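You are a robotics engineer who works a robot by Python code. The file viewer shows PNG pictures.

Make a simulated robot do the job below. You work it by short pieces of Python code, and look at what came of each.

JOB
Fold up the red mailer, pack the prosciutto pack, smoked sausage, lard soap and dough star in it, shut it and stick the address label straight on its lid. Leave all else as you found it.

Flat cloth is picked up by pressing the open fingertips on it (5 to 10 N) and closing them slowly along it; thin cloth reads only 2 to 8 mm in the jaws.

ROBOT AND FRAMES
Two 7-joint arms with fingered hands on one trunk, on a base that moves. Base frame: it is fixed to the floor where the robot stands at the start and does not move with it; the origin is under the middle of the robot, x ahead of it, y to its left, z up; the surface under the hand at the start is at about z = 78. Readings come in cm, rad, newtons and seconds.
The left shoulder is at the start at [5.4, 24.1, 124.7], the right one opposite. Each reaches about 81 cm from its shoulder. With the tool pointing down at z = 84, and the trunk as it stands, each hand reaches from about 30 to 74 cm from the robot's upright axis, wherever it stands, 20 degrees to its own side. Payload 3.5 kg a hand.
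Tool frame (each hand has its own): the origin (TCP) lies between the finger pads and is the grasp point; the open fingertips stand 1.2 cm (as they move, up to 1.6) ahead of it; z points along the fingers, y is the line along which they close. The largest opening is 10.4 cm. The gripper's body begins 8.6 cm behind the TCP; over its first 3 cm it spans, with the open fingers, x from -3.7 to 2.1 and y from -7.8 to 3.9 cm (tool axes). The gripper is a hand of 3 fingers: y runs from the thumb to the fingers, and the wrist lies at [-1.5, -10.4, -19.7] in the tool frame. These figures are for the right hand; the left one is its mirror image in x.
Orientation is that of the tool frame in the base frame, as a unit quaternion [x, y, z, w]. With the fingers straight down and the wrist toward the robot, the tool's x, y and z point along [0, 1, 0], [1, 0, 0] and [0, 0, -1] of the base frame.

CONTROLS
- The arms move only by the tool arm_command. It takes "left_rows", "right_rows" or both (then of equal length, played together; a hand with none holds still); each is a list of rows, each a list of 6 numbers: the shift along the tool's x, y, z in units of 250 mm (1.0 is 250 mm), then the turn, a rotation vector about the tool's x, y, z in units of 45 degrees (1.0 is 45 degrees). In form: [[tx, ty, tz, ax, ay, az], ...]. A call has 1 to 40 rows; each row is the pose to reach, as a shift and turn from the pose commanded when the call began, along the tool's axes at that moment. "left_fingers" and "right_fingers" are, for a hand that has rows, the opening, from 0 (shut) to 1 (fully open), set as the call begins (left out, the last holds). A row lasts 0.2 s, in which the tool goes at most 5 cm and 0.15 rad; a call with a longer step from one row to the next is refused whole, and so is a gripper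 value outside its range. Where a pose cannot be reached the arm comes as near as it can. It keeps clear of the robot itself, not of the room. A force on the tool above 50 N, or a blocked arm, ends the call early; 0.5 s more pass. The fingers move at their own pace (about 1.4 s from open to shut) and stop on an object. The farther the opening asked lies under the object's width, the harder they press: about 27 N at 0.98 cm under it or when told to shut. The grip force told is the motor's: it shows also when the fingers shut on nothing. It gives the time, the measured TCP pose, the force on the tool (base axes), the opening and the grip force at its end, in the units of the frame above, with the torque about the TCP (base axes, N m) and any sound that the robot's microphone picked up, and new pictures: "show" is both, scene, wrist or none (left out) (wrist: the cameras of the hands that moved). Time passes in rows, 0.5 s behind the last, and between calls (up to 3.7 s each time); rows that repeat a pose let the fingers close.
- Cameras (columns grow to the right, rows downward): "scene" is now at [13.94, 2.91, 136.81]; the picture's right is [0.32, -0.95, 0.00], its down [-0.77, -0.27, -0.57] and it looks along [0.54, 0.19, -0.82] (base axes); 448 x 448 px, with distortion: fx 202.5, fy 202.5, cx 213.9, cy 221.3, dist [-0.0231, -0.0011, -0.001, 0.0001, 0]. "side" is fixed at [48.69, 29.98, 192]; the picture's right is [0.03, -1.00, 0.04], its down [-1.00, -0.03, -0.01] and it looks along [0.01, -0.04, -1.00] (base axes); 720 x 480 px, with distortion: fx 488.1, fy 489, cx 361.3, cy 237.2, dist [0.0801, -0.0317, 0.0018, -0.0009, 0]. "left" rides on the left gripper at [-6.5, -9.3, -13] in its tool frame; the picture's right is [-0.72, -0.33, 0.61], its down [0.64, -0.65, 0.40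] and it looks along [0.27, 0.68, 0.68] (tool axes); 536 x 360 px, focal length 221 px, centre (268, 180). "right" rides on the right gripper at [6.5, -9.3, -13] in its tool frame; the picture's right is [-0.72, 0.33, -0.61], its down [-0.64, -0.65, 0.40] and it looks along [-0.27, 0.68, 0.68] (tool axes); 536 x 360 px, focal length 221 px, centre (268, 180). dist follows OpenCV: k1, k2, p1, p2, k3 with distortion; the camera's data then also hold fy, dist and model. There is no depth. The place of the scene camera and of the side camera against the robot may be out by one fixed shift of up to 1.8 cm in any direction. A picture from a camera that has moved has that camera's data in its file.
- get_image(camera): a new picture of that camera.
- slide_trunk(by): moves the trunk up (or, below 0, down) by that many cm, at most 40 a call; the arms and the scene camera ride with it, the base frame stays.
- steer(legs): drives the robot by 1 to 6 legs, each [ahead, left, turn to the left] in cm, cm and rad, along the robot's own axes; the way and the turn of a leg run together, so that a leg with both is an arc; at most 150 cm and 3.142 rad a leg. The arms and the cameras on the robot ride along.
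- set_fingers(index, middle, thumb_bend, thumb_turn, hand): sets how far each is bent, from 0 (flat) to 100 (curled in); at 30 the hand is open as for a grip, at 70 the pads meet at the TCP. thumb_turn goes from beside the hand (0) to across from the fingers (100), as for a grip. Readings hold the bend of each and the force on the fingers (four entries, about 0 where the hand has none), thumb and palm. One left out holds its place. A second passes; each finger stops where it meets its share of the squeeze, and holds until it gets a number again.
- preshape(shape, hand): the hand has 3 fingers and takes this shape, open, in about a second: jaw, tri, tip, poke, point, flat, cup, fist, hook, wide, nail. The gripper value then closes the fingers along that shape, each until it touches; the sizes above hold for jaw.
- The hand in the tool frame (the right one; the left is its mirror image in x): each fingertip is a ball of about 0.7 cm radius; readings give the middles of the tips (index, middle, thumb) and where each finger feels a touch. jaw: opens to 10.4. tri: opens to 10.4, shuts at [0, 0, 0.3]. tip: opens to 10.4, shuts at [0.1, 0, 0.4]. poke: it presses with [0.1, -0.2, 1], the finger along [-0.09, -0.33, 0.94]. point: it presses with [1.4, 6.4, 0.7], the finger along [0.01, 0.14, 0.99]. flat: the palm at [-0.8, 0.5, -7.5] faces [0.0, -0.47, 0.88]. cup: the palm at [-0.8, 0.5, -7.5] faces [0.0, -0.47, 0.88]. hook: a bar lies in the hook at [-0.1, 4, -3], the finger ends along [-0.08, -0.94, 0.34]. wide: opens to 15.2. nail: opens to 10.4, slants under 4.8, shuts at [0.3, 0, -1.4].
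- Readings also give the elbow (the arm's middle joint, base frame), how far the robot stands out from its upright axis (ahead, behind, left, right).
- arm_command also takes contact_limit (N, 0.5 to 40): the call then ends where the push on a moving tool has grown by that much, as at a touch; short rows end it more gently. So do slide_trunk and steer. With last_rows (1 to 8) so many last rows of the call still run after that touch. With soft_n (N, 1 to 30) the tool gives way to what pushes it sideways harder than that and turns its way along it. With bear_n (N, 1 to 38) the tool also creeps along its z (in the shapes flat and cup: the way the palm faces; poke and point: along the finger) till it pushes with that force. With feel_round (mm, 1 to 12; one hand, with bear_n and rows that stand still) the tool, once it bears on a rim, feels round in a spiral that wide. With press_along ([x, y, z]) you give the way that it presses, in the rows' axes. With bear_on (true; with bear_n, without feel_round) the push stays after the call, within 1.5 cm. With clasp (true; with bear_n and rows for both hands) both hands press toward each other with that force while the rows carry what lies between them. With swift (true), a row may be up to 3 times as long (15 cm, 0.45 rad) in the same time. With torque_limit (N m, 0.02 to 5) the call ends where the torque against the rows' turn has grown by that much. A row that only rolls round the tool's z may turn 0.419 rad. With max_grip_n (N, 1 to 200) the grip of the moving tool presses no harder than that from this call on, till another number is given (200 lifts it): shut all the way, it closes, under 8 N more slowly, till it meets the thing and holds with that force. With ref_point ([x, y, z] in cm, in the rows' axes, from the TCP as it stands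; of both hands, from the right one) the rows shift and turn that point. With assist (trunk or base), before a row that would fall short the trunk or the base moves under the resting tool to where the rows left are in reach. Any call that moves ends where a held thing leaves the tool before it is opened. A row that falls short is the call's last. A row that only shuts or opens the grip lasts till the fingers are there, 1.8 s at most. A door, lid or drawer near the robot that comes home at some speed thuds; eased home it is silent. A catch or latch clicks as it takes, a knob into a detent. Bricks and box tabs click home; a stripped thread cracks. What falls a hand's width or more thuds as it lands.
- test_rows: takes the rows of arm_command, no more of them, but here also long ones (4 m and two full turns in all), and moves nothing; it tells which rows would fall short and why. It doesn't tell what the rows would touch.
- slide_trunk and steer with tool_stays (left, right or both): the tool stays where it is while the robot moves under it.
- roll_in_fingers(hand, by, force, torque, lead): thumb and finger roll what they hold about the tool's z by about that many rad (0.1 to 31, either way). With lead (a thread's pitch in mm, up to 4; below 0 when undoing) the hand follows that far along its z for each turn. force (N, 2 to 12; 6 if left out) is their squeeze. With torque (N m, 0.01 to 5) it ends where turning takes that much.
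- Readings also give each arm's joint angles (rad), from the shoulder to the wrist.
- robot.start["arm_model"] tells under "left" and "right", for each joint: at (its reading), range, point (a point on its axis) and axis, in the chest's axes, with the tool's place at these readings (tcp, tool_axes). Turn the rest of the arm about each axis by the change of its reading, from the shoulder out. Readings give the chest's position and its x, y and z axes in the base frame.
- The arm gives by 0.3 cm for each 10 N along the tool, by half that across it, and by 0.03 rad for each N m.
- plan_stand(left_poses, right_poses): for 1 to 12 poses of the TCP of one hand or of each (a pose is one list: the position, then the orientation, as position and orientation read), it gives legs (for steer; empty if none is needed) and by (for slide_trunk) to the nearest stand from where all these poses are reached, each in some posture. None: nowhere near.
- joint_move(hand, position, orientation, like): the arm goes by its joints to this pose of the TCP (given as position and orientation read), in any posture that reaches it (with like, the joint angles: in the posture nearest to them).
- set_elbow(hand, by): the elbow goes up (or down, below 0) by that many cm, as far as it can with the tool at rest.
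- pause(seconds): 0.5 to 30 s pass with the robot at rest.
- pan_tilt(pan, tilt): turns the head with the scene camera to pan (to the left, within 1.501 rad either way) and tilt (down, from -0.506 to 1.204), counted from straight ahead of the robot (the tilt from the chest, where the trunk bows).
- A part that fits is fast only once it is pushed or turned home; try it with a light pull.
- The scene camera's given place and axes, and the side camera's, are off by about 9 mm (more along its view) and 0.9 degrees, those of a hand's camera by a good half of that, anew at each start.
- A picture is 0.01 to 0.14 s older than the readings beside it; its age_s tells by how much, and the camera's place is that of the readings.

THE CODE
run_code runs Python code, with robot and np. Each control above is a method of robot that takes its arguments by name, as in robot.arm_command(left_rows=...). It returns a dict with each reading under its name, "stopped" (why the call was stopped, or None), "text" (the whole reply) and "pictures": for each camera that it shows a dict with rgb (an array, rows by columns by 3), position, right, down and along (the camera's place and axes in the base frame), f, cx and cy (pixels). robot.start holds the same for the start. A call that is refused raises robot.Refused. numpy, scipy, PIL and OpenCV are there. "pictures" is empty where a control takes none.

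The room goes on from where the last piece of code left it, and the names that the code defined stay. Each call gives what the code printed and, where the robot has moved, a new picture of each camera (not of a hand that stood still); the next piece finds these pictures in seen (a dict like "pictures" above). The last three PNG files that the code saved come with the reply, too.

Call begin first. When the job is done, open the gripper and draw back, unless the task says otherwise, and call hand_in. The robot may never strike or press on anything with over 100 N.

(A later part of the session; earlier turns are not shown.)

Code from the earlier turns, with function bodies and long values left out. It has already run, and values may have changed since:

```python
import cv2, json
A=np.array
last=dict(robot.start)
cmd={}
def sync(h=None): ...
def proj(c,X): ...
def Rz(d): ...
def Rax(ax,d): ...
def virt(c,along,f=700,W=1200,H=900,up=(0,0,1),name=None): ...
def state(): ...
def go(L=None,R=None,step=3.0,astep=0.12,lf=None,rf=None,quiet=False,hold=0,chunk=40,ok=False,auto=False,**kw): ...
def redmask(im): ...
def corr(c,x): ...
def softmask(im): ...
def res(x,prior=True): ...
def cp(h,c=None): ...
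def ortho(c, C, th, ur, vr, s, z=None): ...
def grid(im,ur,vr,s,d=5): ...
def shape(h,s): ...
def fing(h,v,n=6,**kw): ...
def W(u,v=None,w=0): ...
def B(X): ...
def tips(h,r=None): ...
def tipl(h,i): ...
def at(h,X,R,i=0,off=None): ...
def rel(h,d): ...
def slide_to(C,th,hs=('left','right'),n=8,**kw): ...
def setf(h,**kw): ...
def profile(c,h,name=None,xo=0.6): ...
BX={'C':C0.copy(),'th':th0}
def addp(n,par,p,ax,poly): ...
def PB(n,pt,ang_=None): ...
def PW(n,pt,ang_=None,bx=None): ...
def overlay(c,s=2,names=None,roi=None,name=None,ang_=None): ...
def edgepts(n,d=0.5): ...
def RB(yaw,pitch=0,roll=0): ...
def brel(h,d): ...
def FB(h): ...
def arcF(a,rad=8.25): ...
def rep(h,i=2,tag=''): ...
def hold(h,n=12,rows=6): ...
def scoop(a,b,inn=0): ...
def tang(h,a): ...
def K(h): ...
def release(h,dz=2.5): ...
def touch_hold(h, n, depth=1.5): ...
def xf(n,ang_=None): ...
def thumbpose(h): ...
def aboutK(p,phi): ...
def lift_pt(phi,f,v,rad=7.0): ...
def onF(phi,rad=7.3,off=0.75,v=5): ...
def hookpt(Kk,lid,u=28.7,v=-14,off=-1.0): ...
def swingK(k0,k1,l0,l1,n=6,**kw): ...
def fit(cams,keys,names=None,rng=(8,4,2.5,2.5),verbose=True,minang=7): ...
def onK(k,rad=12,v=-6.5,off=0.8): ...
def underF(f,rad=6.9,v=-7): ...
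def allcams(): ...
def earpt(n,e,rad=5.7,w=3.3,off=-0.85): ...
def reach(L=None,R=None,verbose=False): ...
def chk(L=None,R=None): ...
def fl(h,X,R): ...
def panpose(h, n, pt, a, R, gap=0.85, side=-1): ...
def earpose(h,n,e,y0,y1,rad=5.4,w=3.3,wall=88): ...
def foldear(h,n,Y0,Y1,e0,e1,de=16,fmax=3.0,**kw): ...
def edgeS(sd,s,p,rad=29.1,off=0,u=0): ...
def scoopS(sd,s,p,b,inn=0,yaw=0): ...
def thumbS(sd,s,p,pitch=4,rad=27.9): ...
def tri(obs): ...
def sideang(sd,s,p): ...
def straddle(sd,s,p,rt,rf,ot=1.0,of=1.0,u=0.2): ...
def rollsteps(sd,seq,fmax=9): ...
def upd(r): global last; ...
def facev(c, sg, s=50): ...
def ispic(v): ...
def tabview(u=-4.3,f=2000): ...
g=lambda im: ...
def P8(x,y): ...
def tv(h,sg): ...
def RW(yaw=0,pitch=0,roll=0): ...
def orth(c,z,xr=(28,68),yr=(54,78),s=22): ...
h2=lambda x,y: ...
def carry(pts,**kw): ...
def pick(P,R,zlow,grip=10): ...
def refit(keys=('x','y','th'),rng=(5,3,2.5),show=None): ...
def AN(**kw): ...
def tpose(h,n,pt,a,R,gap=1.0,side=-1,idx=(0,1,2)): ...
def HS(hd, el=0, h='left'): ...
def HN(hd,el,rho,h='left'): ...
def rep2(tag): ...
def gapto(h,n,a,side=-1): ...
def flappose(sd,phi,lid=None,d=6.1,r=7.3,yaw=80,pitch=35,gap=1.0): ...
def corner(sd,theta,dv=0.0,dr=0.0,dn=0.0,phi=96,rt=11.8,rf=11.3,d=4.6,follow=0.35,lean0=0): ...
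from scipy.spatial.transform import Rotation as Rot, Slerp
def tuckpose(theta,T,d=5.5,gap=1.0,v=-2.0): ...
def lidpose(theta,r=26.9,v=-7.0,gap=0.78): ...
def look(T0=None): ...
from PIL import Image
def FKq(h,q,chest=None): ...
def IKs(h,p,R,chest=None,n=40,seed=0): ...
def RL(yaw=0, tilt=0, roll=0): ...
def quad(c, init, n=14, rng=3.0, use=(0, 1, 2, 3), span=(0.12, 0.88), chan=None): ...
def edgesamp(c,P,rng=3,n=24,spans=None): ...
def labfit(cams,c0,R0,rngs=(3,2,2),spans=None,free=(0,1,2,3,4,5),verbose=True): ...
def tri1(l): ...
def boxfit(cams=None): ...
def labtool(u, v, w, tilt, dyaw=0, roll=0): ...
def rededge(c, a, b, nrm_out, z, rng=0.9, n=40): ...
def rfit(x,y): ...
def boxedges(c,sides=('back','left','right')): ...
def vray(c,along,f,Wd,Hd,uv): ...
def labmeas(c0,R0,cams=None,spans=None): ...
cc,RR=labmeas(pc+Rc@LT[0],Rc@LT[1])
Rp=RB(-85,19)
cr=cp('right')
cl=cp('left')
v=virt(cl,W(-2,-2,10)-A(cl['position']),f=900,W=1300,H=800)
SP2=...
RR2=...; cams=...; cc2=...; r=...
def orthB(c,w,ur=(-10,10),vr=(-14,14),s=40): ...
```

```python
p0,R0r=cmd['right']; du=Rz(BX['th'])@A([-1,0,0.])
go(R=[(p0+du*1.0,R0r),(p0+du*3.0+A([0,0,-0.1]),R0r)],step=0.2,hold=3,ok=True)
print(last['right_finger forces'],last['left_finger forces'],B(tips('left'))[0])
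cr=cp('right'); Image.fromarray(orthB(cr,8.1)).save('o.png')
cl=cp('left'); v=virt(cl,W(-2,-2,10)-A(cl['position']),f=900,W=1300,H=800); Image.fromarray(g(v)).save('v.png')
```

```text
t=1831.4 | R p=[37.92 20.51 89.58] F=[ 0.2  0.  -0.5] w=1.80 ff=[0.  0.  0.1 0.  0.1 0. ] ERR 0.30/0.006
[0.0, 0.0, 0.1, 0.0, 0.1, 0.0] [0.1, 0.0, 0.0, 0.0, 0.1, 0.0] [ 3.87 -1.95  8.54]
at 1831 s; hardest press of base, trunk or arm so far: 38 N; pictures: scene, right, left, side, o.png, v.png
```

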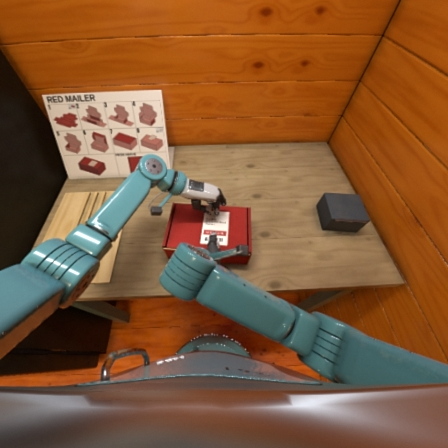

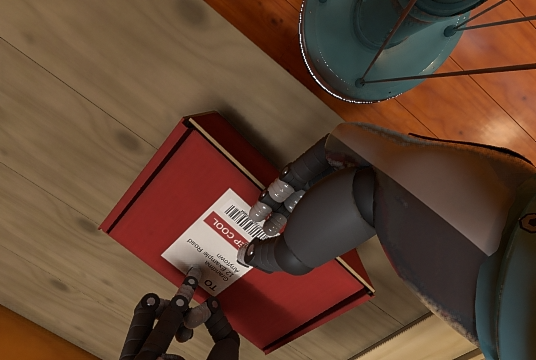

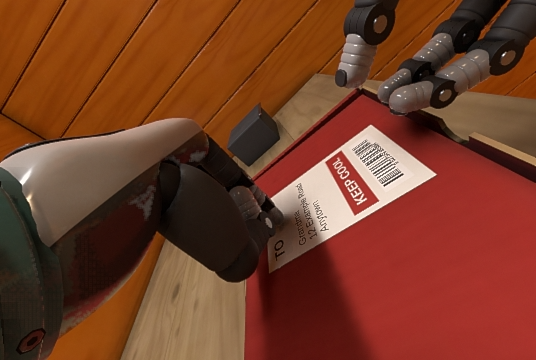

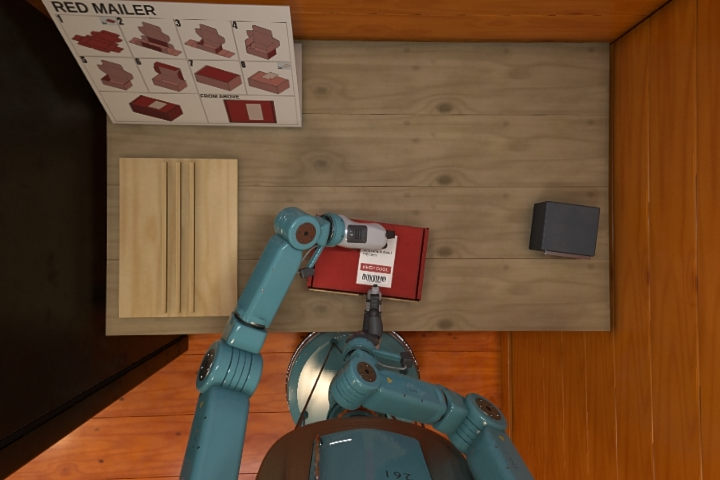

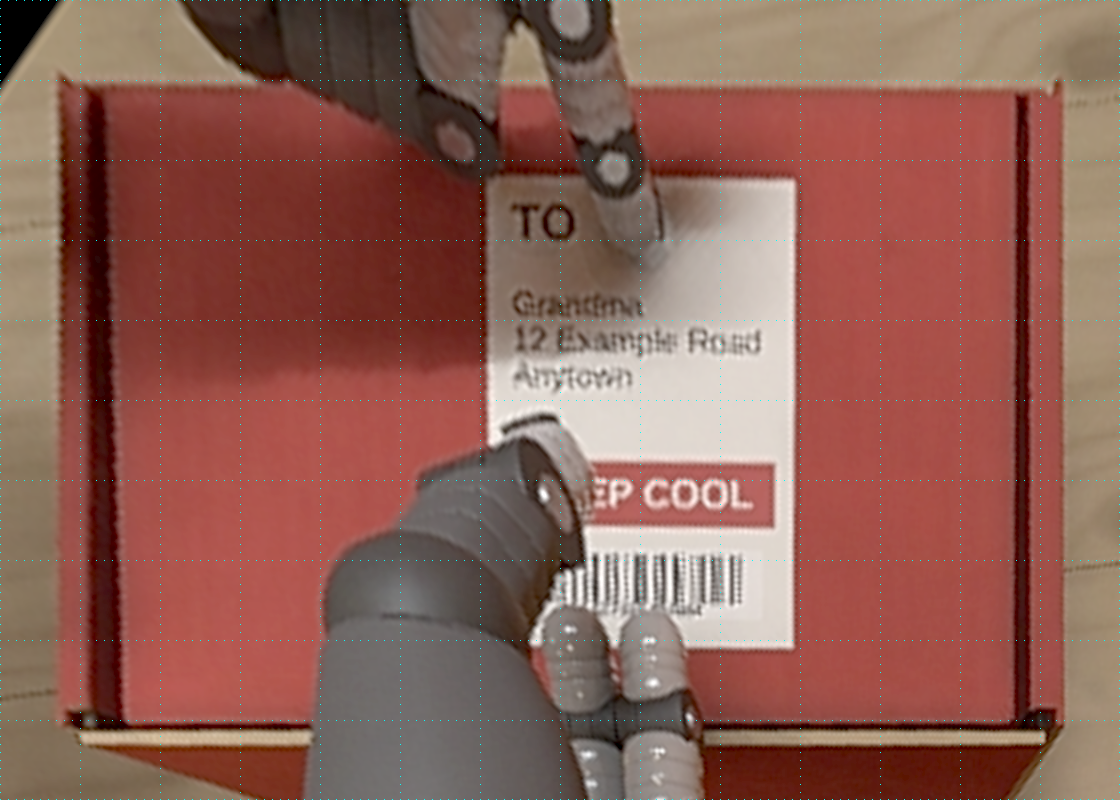

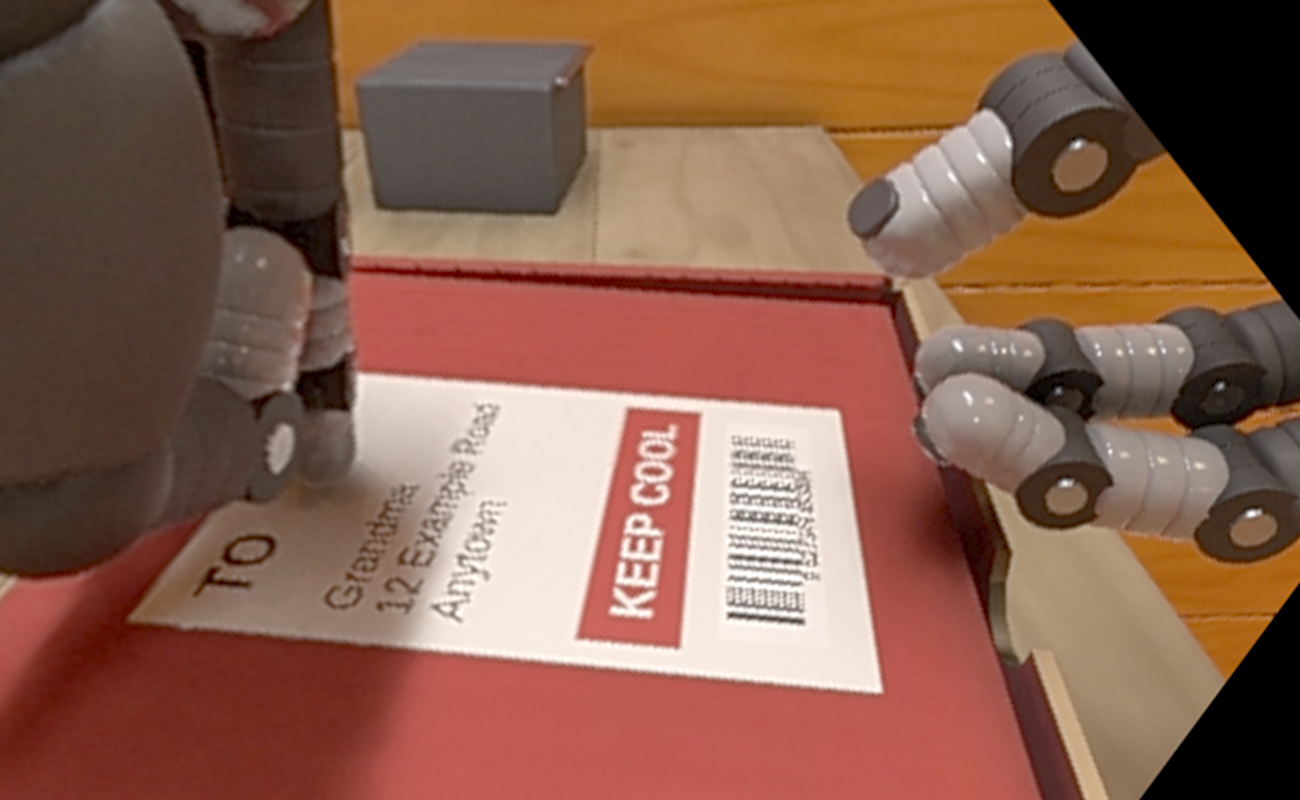

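```python
def pressL(n,hold=8):
    sync('left')
    r=go(L=[(None,None)],hold=hold,bear_n=n,press_along=list(map(float,cmd['left'][1].T@A([0,0,-1.]))),quiet=True,ok=True)
    print('  press',n,'tip',B(tips('left'))[0].round(2),'ff',r['left_finger forces'][0],'F',r.get('left_mean force'),r['stopped'])
    return r
pressL(3); pressL(5)
# right hand away
go(R=[brel('right',[-1,-1,3]),brel('right',[0,-14,5])],step=1.5,quiet=True,ok=True)
release('left',1.2)
def over(u,v,w=9.6): return at('left',W(u,v,w),Rp,off=[-0.28,0.05,0.28])
go(L=[over(0,-2.05,9.8),over(0,-2.05,9.1)],step=1.0,quiet=True,hold=1)
pressL(1.5); pressL(3); pressL(5)
cl=cp('left'); v=virt(cl,W(-2,-2,10)-A(cl['position']),f=900,W=1300,H=800); Image.fromarray(g(v)).save('v.png')
```

```text
press 3 tip [ 3.98 -1.96  8.5 ] ff 2.7 F [-0.49, 0.48, 3.06] None
  press 5 tip [ 3.95 -2.38  8.72] ff 4.4 F [-0.66, 0.94, 4.76] None
  press 1.5 tip [ 0.05 -2.23  8.68] ff 1.0 F [-0.02, 0.19, 0.17] None
  press 3 tip [ 0.03 -2.22  8.65] ff 4.5 F [-0.08, 0.22, 2.67] None
  press 5 tip [ 0.03 -2.23  8.65] ff 4.5 F [-0.3, 0.39, 4.65] None
at 1848 s; hardest press of base, trunk or arm so far: 38 N; pictures: scene, right, left, side, v.png
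```

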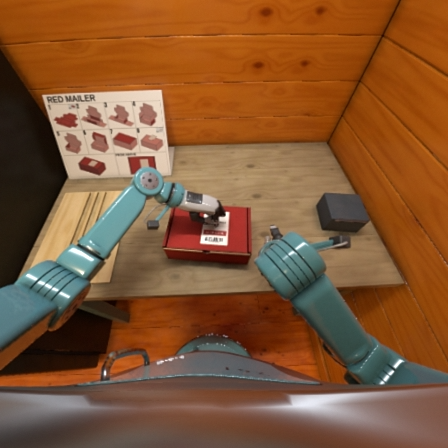

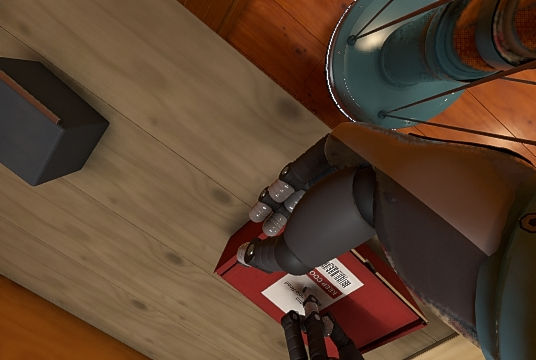

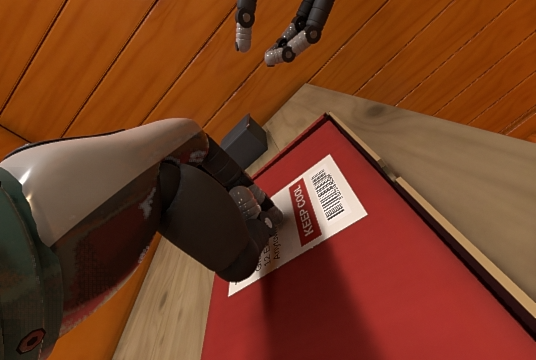

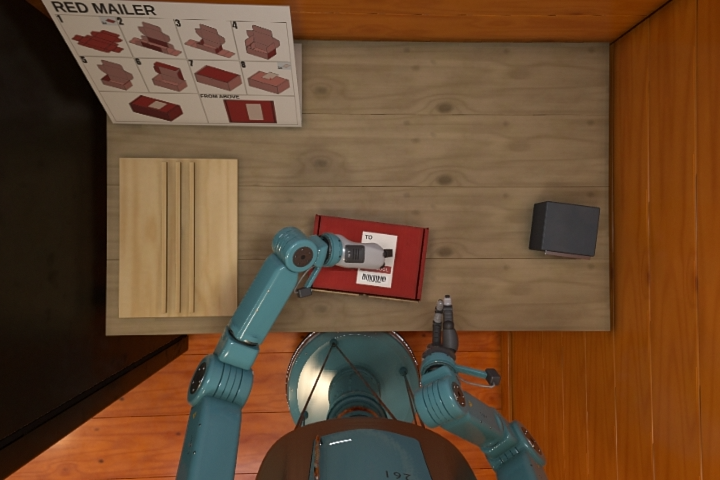

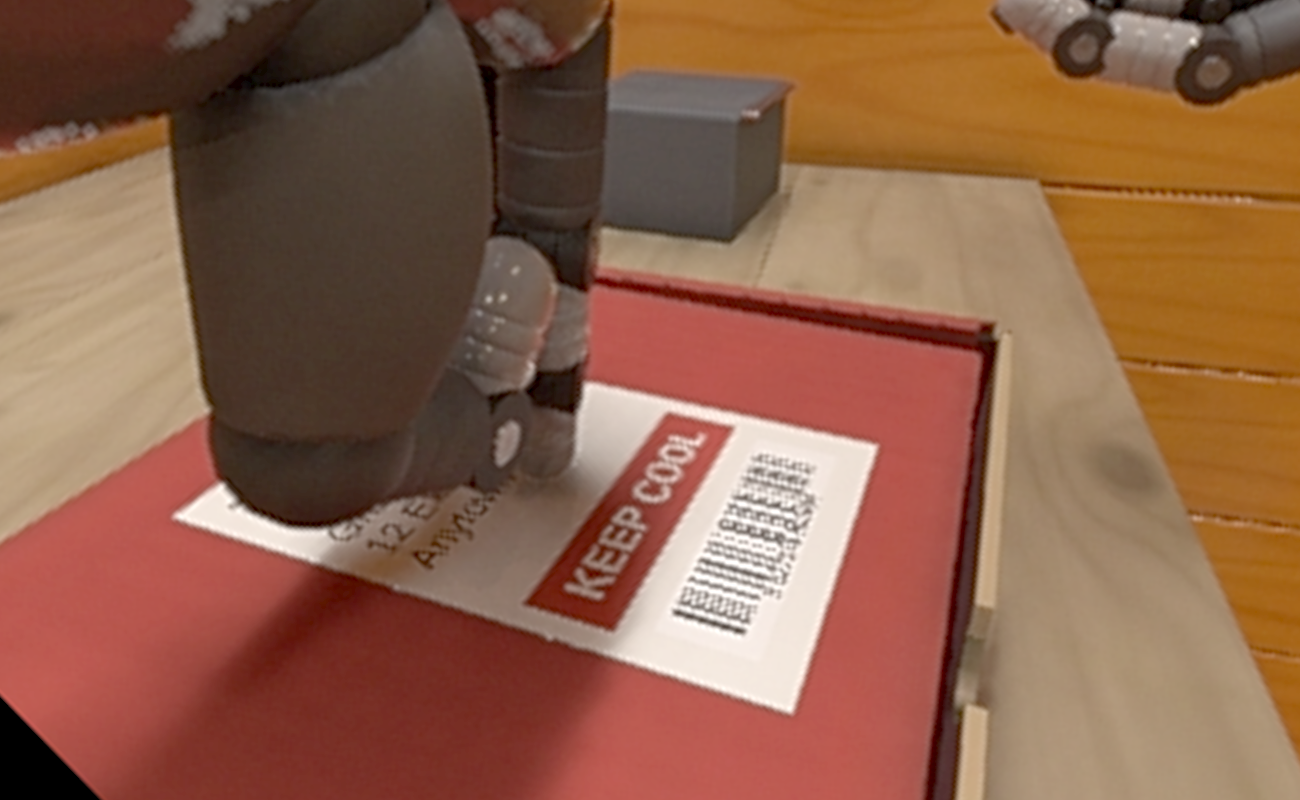

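```python
pressL(8)
pts_=[(-4.4,-2.05),(-4.7,0.7),(0,0.7),(4.4,0.7),(4.4,-4.8),(0,-4.8),(-4.7,-4.8),(-2.2,-2.05),(2.0,-2.05)]
for u,v in pts_:
    release('left',1.2)
    wl=8.65+0.03*u
    go(L=[over(u,v,9.9),over(u,v,wl+0.3)],step=1.5,quiet=True,ok=True)
    pressL(6 if u>-3 else 5,hold=9)
release('left',3)
go(L=[(W(1,10,15),Rp)],step=2,quiet=True)
cs=cp('side'); Image.fromarray(orthB(cs,8.1)).save('o.png')
boxedges(cs)
cL,RL_=labfit([cs],W(-0.15,-2.05,8.1),Rz(BX['th'])@Rax([0,1,0],-2),free=(0,1,5)); print(B(cL))
```

```text
press 8 tip [ 0.04 -2.15  8.46] ff 10.1 F [-0.86, 0.91, 7.51] None
  press 5 tip [-4.09 -1.85  8.25] ff 5.4 F [-0.14, 0.36, 3.63] None
  press 5 tip [-4.53  0.75  8.44] ff 5.3 F [-0.48, 0.5, 3.85] None
  press 6 tip [0.1  0.92 8.44] ff 8.1 F [-0.23, -0.35, 4.99] None
  press 6 tip [4.39 0.87 8.4 ] ff 6.2 F [-0.7, -0.1, 4.27] None
  press 6 tip [ 4.48 -4.73  8.69] ff 5.1 F [-0.68, 0.39, 4.75] None
  press 6 tip [ 0.08 -4.6   8.51] ff 6.1 F [-0.6, 1.21, 4.42] None
  press 5 tip [-4.55 -4.9   8.51] ff 3.8 F [-0.18, 0.54, 3.98] None
  press 6 tip [-2.04 -2.08  8.47] ff 6.0 F [-0.05, 0.59, 4.45] None
  press 6 tip [ 2.1  -2.16  8.53] ff 7.7 F [-0.45, 0.6, 4.2] None
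side {'back': (np.float64(7.92), 'th -5.29', np.float64(0.02)), 'left': (np.float64(12.57), 'th -5.10', np.float64(0.185)), 'right': (np.float64(-12.55), 'th -5.25', np.float64(0.022))}
label [45.32 20.39 86.43] yaw,pitch(down),roll [-5.79 -2.    0.  ] med res 0.1 96
[-0.26 -1.91  8.1 ]
at 1895 s; hardest press of base, trunk or arm so far: 38 N; pictures: scene, left, side, o.png
```

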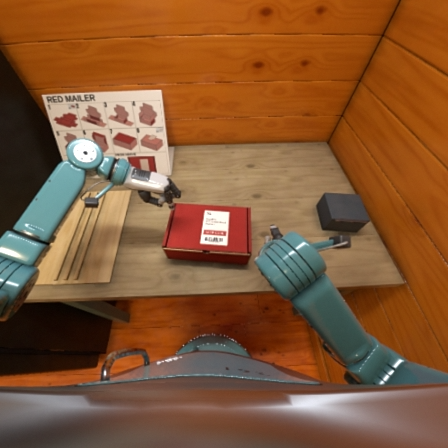

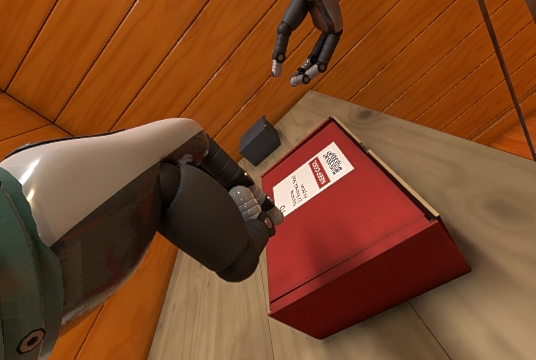

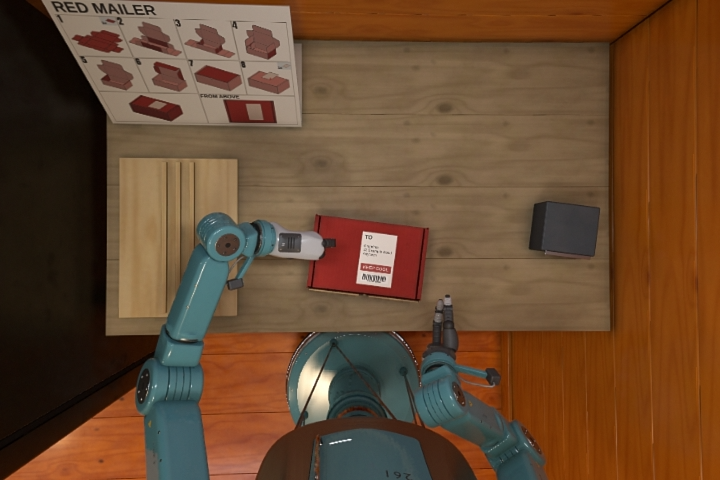

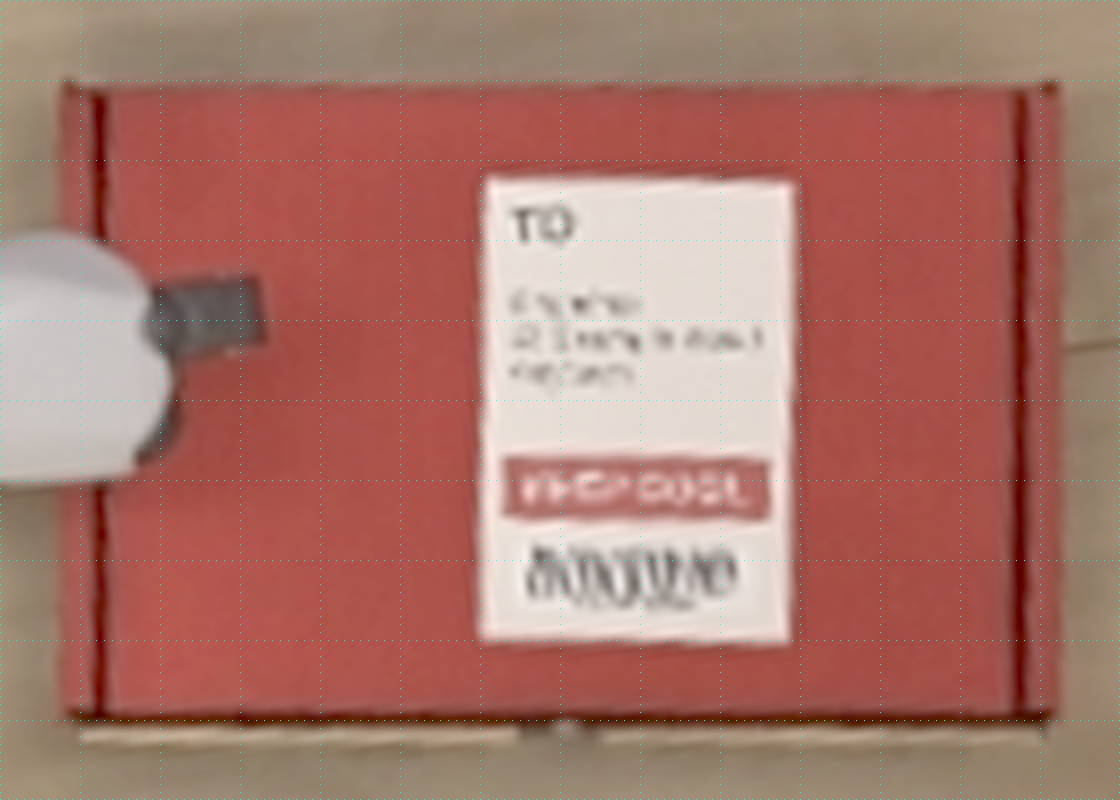

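```python
go(L=[over(-4.0,0.3,11),over(-4.0,0.3,8.85)],step=1.5,quiet=True,ok=True)
pressL(2,hold=7)
pa=list(map(float,cmd['left'][1].T@A([0,0,-1.])))
for k in range(2):
    r=go(L=[brel('left',[0,0.5,0])],step=0.12,bear_n=2,press_along=pa,quiet=True,ok=True,hold=2)
    print(B(tips('left'))[0].round(2),r['left_finger forces'][0],r.get('left_mean force'))
release('left',3)
go(L=[(W(1,14,15),Rp)],step=2,quiet=True)
cs=cp('side'); Image.fromarray(orthB(cs,8.1)).save('o.png')
boxedges(cs)
cL,RL_=labfit([cs],W(-0.15,-2.05,8.1),Rz(BX['th'])@Rax([0,1,0],-2),free=(0,1,5)); print(B(cL))
```

```text
press 2 tip [-3.89  0.4   8.41] ff 3.2 F [0.03, 0.2, 0.91] None
[-4.21  1.05  8.32] 2.1 [0.73, -0.46, 1.48]
[-3.89  1.22  8.21] 2.8 [-0.58, -0.44, 2.14]
side {'back': (np.float64(7.92), 'th -5.26', np.float64(0.017)), 'left': (np.float64(12.22), 'th -6.29', np.float64(0.441)), 'right': (np.float64(-12.55), 'th -5.31', np.float64(0.025))}
label [45.32 20.39 86.43] yaw,pitch(down),roll [-5.79 -2.    0.  ] med res 0.11 96
[-0.26 -1.91  8.1 ]
at 1906 s; hardest press of base, trunk or arm so far: 38 N; pictures: scene, left, side, o.png
```

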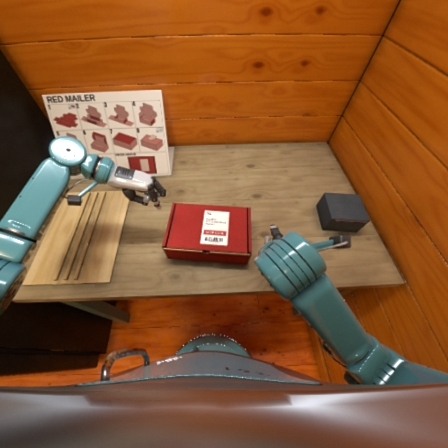

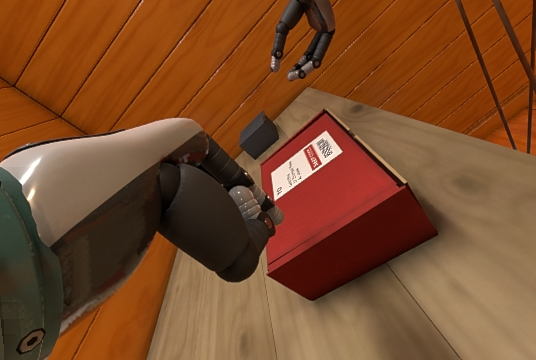

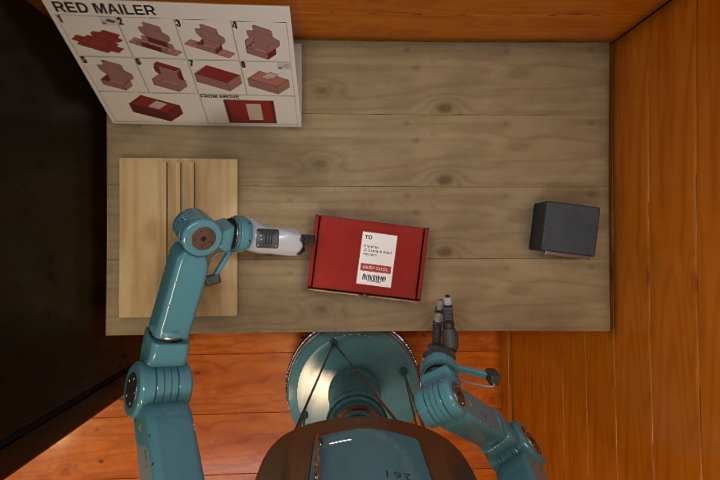

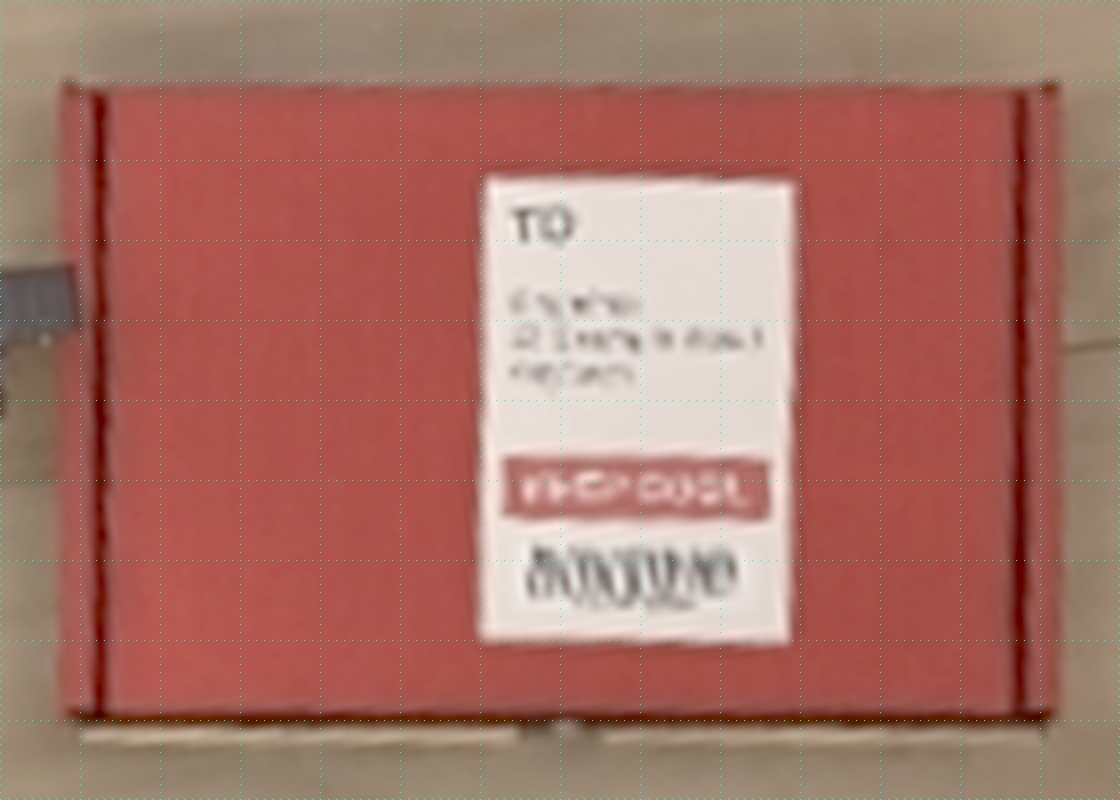

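```python
go(L=[over(-4.0,0.3,11),over(-4.0,0.3,8.8)],step=1.5,quiet=True,ok=True)
pressL(3,hold=7)
pa=list(map(float,cmd['left'][1].T@A([0,0,-1.])))
SP3={'side':{0:[(0.3,1)],3:[],2:[(0,0.6)]}}
for k in range(3):
    r=go(L=[brel('left',[0.7,0,0])],step=0.15,bear_n=3,press_along=pa,quiet=True,ok=True,hold=2)
    print(B(tips('left'))[0].round(2),r['left_finger forces'][0],r.get('left_mean force'),r['left_force'],r['left_fingertips'][0])
    cs=cp('side'); e=boxedges(cs,('right',))
    c_,R_=labfit([cs],cL,RL_,free=(0,1,5),spans=SP3)
    if np.linalg.norm(c_-cL)>0.25: break
release('left',3)
go(L=[(W(1,16,15),Rp)],step=2,quiet=True)
cs=cp('side'); Image.fromarray(orthB(cs,8.1)).save('o.png')
boxedges(cs)
c_,R_=labfit([cs],cL,RL_,free=(0,1,5)); print(B(c_))
```

```text
press 3 tip [-4.05  0.22  8.43] ff 3.3 F [-0.46, 0.21, 2.19] None
[-3.45  0.16  8.4 ] 3.9 [-1.44, -0.59, 3.75] [-2.1, -0.8, 3.7] [-0.2, 0.12, 0.29]
side {'right': (np.float64(-12.55), 'th -5.27', np.float64(0.023))}
label [45.32 20.4  86.43] yaw,pitch(down),roll [-5.84 -2.    0.  ] med res 0.1 56
[-2.75  0.22  8.53] 3.5 [-1.08, 0.16, 2.95] [-0.7, 0.6, 3.3] [-0.2, 0.04, 0.25]
side {'right': (np.float64(-12.55), 'th -5.22', np.float64(0.02))}
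label [45.33 20.4  86.43] yaw,pitch(down),roll [-5.85 -2.   -0.  ] med res 0.09 56
[-1.87  0.32  8.52] 2.4 [-0.87, -0.27, 2.1] [-0.5, 0.2, 2.6] [-0.2, 0.04, 0.25]
side {'right': (np.float64(-12.55), 'th -5.21', np.float64(0.02))}
label [45.33 20.4  86.43] yaw,pitch(down),roll [-5.87 -2.    0.  ] med res 0.1 56
side {'back': (np.float64(7.92), 'th -5.27', np.float64(0.021)), 'left': (np.float64(12.29), 'th -5.37', np.float64(0.306)), 'right': (np.float64(-12.55), 'th -5.20', np.float64(0.021))}
label [45.33 20.39 86.43] yaw,pitch(down),roll [-5.79 -2.    0.  ] med res 0.1 96
[-0.25 -1.91  8.1 ]
at 1919 s; hardest press of base, trunk or arm so far: 38 N; pictures: scene, left, side, o.png
```

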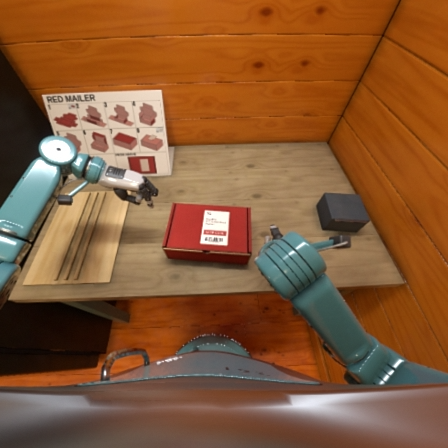

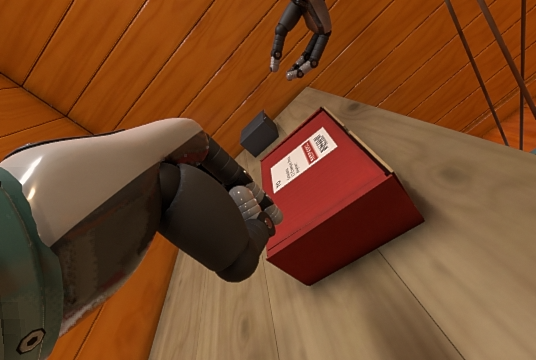

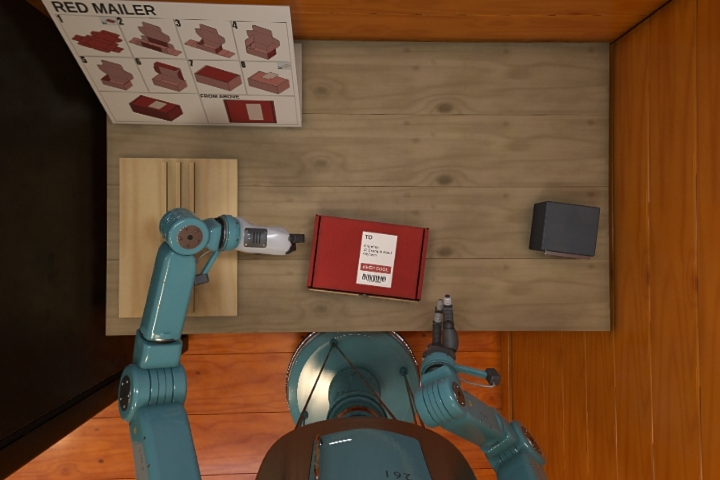

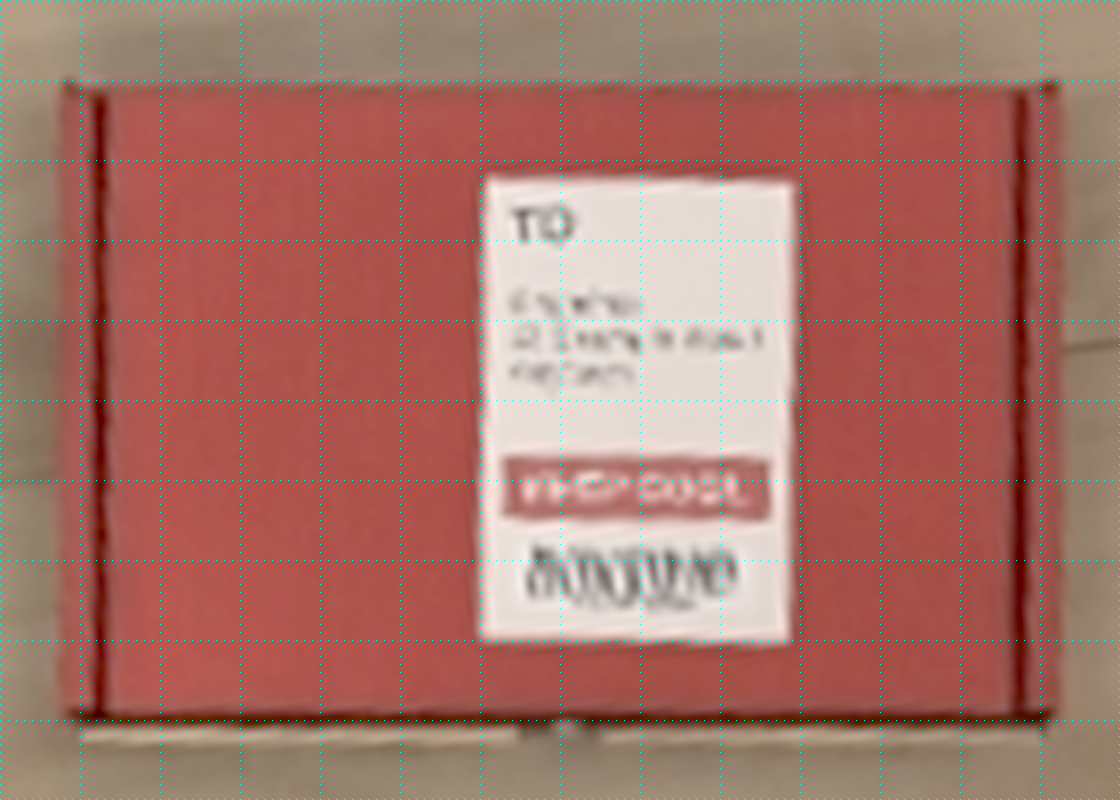

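```python
Rp2=RB(-80,38)
def over2(u,v,w): return at('left',W(u,v,w),Rp2,off=[-0.25,0.05,0.28])
pl=[over2(-2,4,14),over2(-3.0,0.0,11),over2(-3.0,0.0,9.1)]
chk(L=pl)
go(L=pl[:2],step=1.5,quiet=True); go(L=pl[2:],step=0.5,contact_limit=2.5,quiet=True)
r=pressL(2.5,hold=9); print(r.get('left_touch'),r['left_finger forces'],r['left_fingertips'])
pa=list(map(float,cmd['left'][1].T@A([0,0,-1.])))
for k in range(2):
    r=go(L=[brel('left',[0.5,0,0])],step=0.12,bear_n=2.5,press_along=pa,quiet=True,ok=True,hold=2)
    print(B(tips('left'))[0].round(2),r['left_finger forces'],r.get('left_mean force'),r['left_force'],r['left_fingertips'][0])
    cs=cp('side'); e=boxedges(cs,('right','back'))
    c_,R_=labfit([cs],cL,RL_,free=(0,1,5),spans={'side':{0:[(0.5,1)],3:[(0,0.3)],1:[(0,0.1),(0.5,1)]}}); print(B(c_))
    if np.linalg.norm(c_-cL)>0.2: break
release('left',3)
go(L=[(W(0,18,16),Rp)],step=2,quiet=True)
cs=cp('side'); Image.fromarray(orthB(cs,8.1)).save('o.png')
boxedges(cs)
c_,R_=labfit([cs],cL,RL_,free=(0,1,5)); print(B(c_))
```

```text
press 2.5 tip [-3.04 -0.34  8.45] ff 1.9 F [0.02, -0.03, 0.21] None
[[-0.08, 0.02, 0.85], None, None] [1.9, 0.0, 0.0, 0.0, 0.0, 0.0] [[-0.18, 0.42, 0.38], [0.93, -0.31, -4.69], [-0.54, -0.49, -3.99]]
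[-2.83  0.16  8.43] [3.3, 0.1, 0.1, 0.0, 0.1, 0.0] [-0.09, -0.27, 2.75] [-0.7, -1.3, 3.1] [-0.28, -0.18, 0.21]
side {'back': (np.float64(7.92), 'th -5.27', np.float64(0.019)), 'right': (np.float64(-12.55), 'th -5.22', np.float64(0.021))}
label [45.32 20.39 86.43] yaw,pitch(down),roll [-5.76 -2.    0.  ] med res 0.1 57
[-0.26 -1.91  8.1 ]
[-2.07 -0.04  8.37] [0.8, 0.0, 0.0, 0.0, 0.0, 0.1] [-0.84, 0.28, 1.74] [-0.1, 0.8, 0.6] [-0.26, 0.08, 0.37]
side {'back': (np.float64(7.92), 'th -5.28', np.float64(0.021)), 'right': (np.float64(-12.55), 'th -5.24', np.float64(0.022))}
label [45.32 20.39 86.43] yaw,pitch(down),roll [-5.77 -2.    0.  ] med res 0.1 57
[-0.26 -1.91  8.1 ]
side {'back': (np.float64(7.92), 'th -5.33', np.float64(0.023)), 'left': (np.float64(12.57), 'th -5.10', np.float64(0.03)), 'right': (np.float64(-12.55), 'th -5.31', np.float64(0.026))}
label [45.33 20.39 86.43] yaw,pitch(down),roll [-5.79 -2.    0.  ] med res 0.11 96
[-0.25 -1.91  8.1 ]
at 1933 s; hardest press of base, trunk or arm so far: 38 N; pictures: scene, left, side, o.png
```

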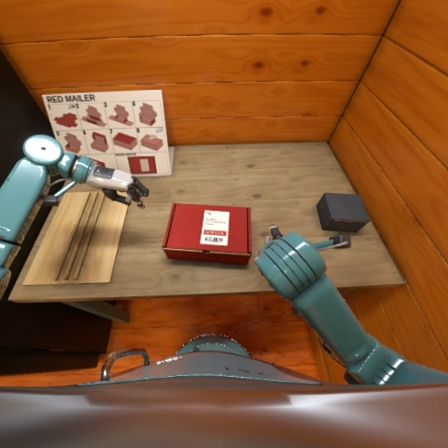

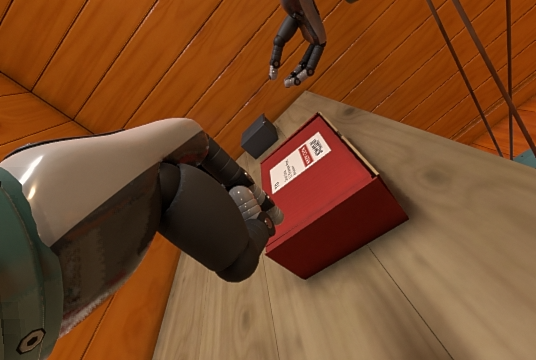

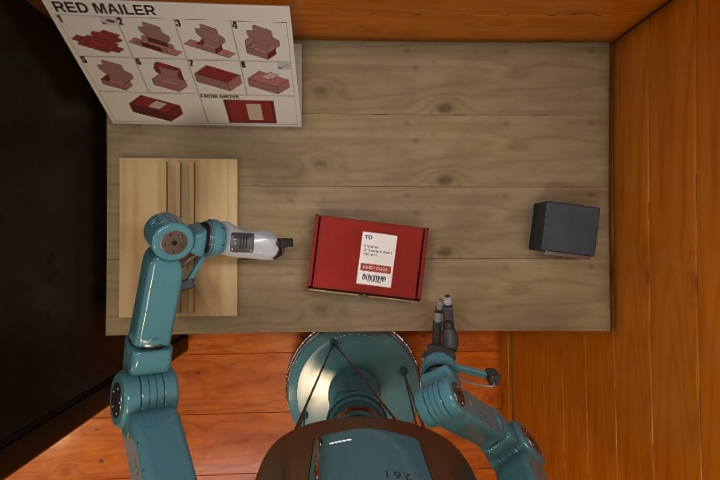

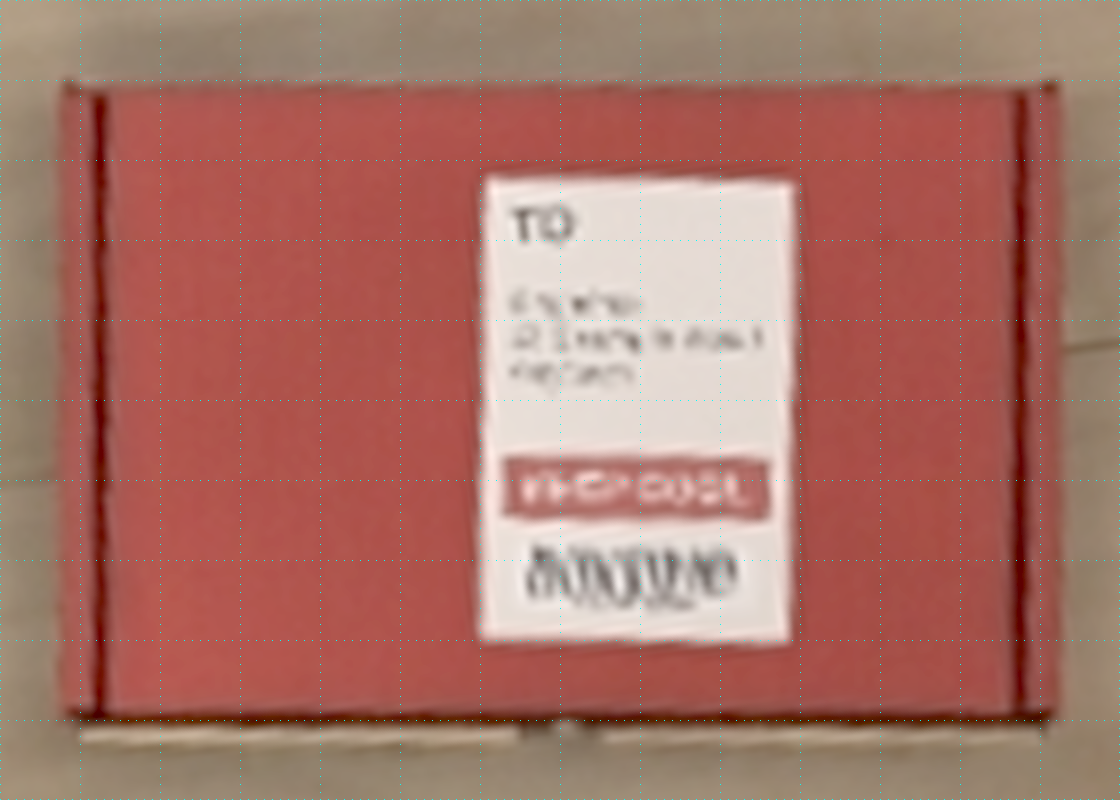

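```python
setf('left',index=30,middle=30); setf('left',thumb_bend=30,thumb_turn=100); upd(robot.pause(seconds=0.6))
shape('left','flat'); upd(robot.pause(seconds=1.0)); print(last['left_fingertips'],last['left_bend'])
Rf=RB(-88,0)
TL=A(last['left_fingertips']); print((TL@Rf.T).round(2))
cs=cp('scene'); Image.fromarray(g(cs['rgb'][120:300,40:260])).resize((1100,900),Image.LANCZOS).save('s.png')
```

```text
left flat bend [2.0, 4.0, 33.0, 21.0] tips [[-1.14, 9.3, -2.02], [1.17, 10.11, -1.56], [-4.79, 5.24, -4.48]] w 0.0
[[-1.14, 9.3, -2.02], [1.07, 10.59, -1.93], [-3.97, 5.63, -4.7]] [2.0, 0.0, 71.0, 0.0]
[[ -1.67  -9.22   2.02]
 [  0.47 -10.63   1.93]
 [ -4.28  -5.4    4.7 ]]
at 1938 s; hardest press of base, trunk or arm so far: 38 N; pictures: scene, side, s.png
```

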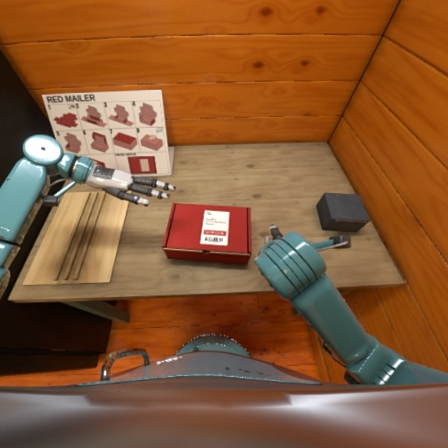

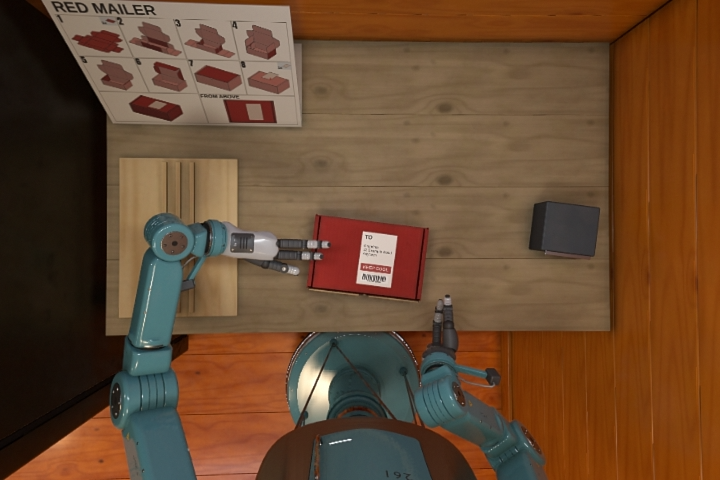

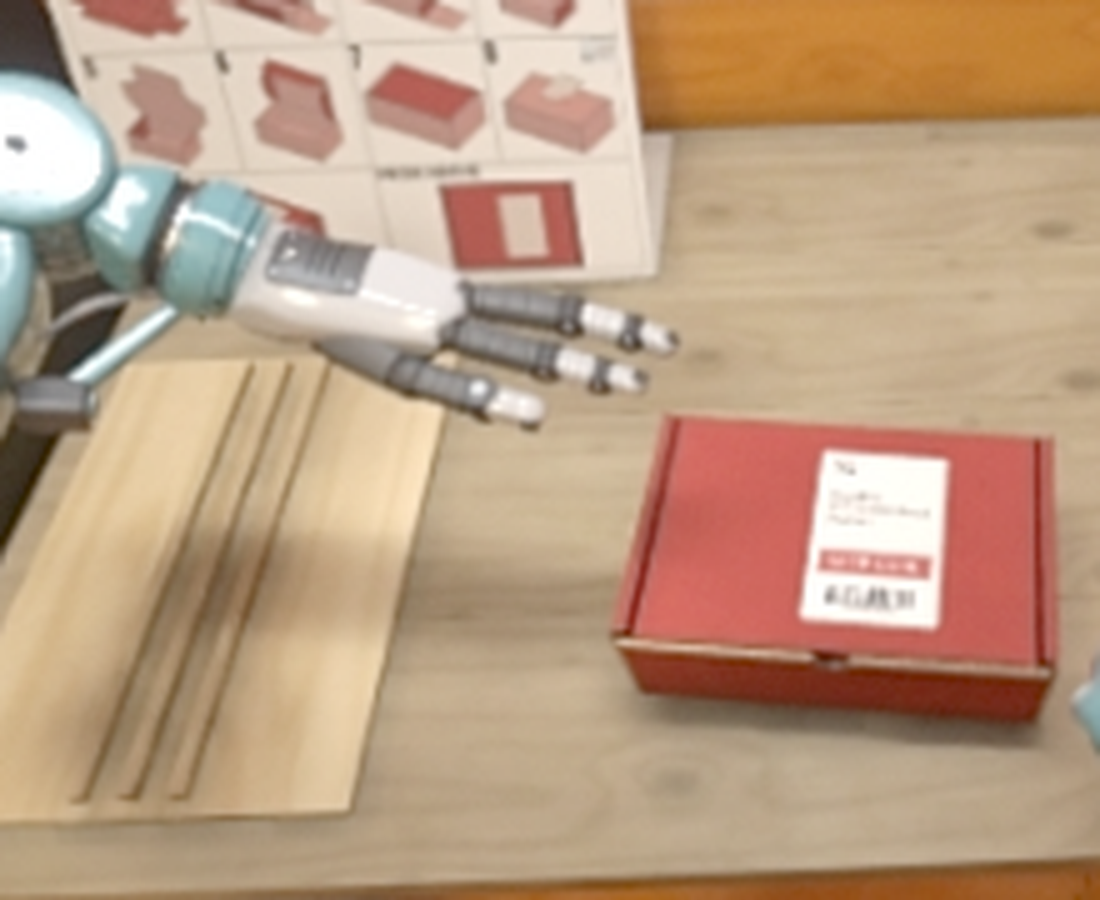

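```python
offm=(TL[0]+TL[1])/2
def overF(u,v,w): return at('left',W(u,v,w),Rf,off=offm)
pl=[overF(0,5,15),overF(0,-2,11),overF(0,-2,9.0)]
chk(L=pl)
go(L=pl[:2],step=1.5,quiet=True); go(L=pl[2:],step=0.5,contact_limit=2.5,quiet=True)
r=pressL(8,hold=16); print(r['left_finger forces'],B(tips('left')).round(2))
r=pressL(2,hold=9); print(r['left_finger forces'])
pa=list(map(float,cmd['left'][1].T@A([0,0,-1.])))
for k in range(2):
    r=go(L=[brel('left',[0,0.5,0])],step=0.12,bear_n=2,press_along=pa,quiet=True,ok=True,hold=2)
    print(B(tips('left'))[:2].round(2).tolist(),r['left_finger forces'],r.get('left_mean force'),r['left_force'])
    cs=cp('side'); e=boxedges(cs,('right','back'))
    c_,R_=labfit([cs],cL,RL_,free=(0,1,5),spans={'side':{3:[]}}); print(B(c_))
    if np.linalg.norm(c_-cL)>0.2: break
release('left',3)
go(L=[overF(0,17,17)],step=2,quiet=True)
cs=cp('side'); Image.fromarray(orthB(cs,8.1)).save('o.png')
boxedges(cs)
c_,R_=labfit([cs],c_,R_,free=(0,1,5)); print(B(c_))
```

```text
press 8 tip [-1.19 -1.78  8.84] ff 0.0 F [-0.04, 1.07, 5.68] None
[0.0, 9.0, 0.1, 0.0, 0.0, 0.1] [[-1.19 -1.78  8.84]
 [ 1.06 -2.78  8.33]
 [-4.14  2.28 10.81]]
  press 2 tip [-1.27 -2.01  9.18] ff 0.0 F [0.05, -1.55, 5.27] None
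[0.0, 3.1, 0.1, 0.0, 0.0, 0.0]
[[-1.12, -1.23, 9.12], [1.09, -1.97, 8.56]] [0.0, 1.7, 0.0, 0.0, 0.0, 0.0] [-0.42, -0.35, 1.66] [0.1, -0.4, 1.6]
side {'back': (np.float64(7.92), 'th -5.32', np.float64(0.02)), 'right': (np.float64(-12.55), 'th -5.28', np.float64(0.025))}
label [45.33 20.4  86.43] yaw,pitch(down),roll [-5.79 -2.    0.  ] med res 0.09 72
[-0.25 -1.9   8.1 ]
[[-1.28, -0.93, 8.99], [1.01, -2.02, 8.8]] [0.0, 0.0, 0.0, 0.1, 0.0, 0.0] [0.23, -0.23, 0.94] [-0.2, 0.1, -0.4]
side {'back': (np.float64(7.92), 'th -5.31', np.float64(0.024)), 'right': (np.float64(-12.55), 'th -5.24', np.float64(0.022))}
label [45.33 20.4  86.43] yaw,pitch(down),roll [-5.81 -2.   -0.  ] med res 0.09 72
[-0.25 -1.9   8.1 ]
side {'back': (np.float64(7.92), 'th -5.29', np.float64(0.024)), 'left': (np.float64(12.57), 'th -5.18', np.float64(0.027)), 'right': (np.float64(-12.55), 'th -5.18', np.float64(0.021))}
label [45.33 20.39 86.43] yaw,pitch(down),roll [-5.79 -2.    0.  ] med res 0.1 96
[-0.25 -1.91  8.1 ]
at 1955 s; hardest press of base, trunk or arm so far: 38 N; pictures: scene, left, side, o.png
```

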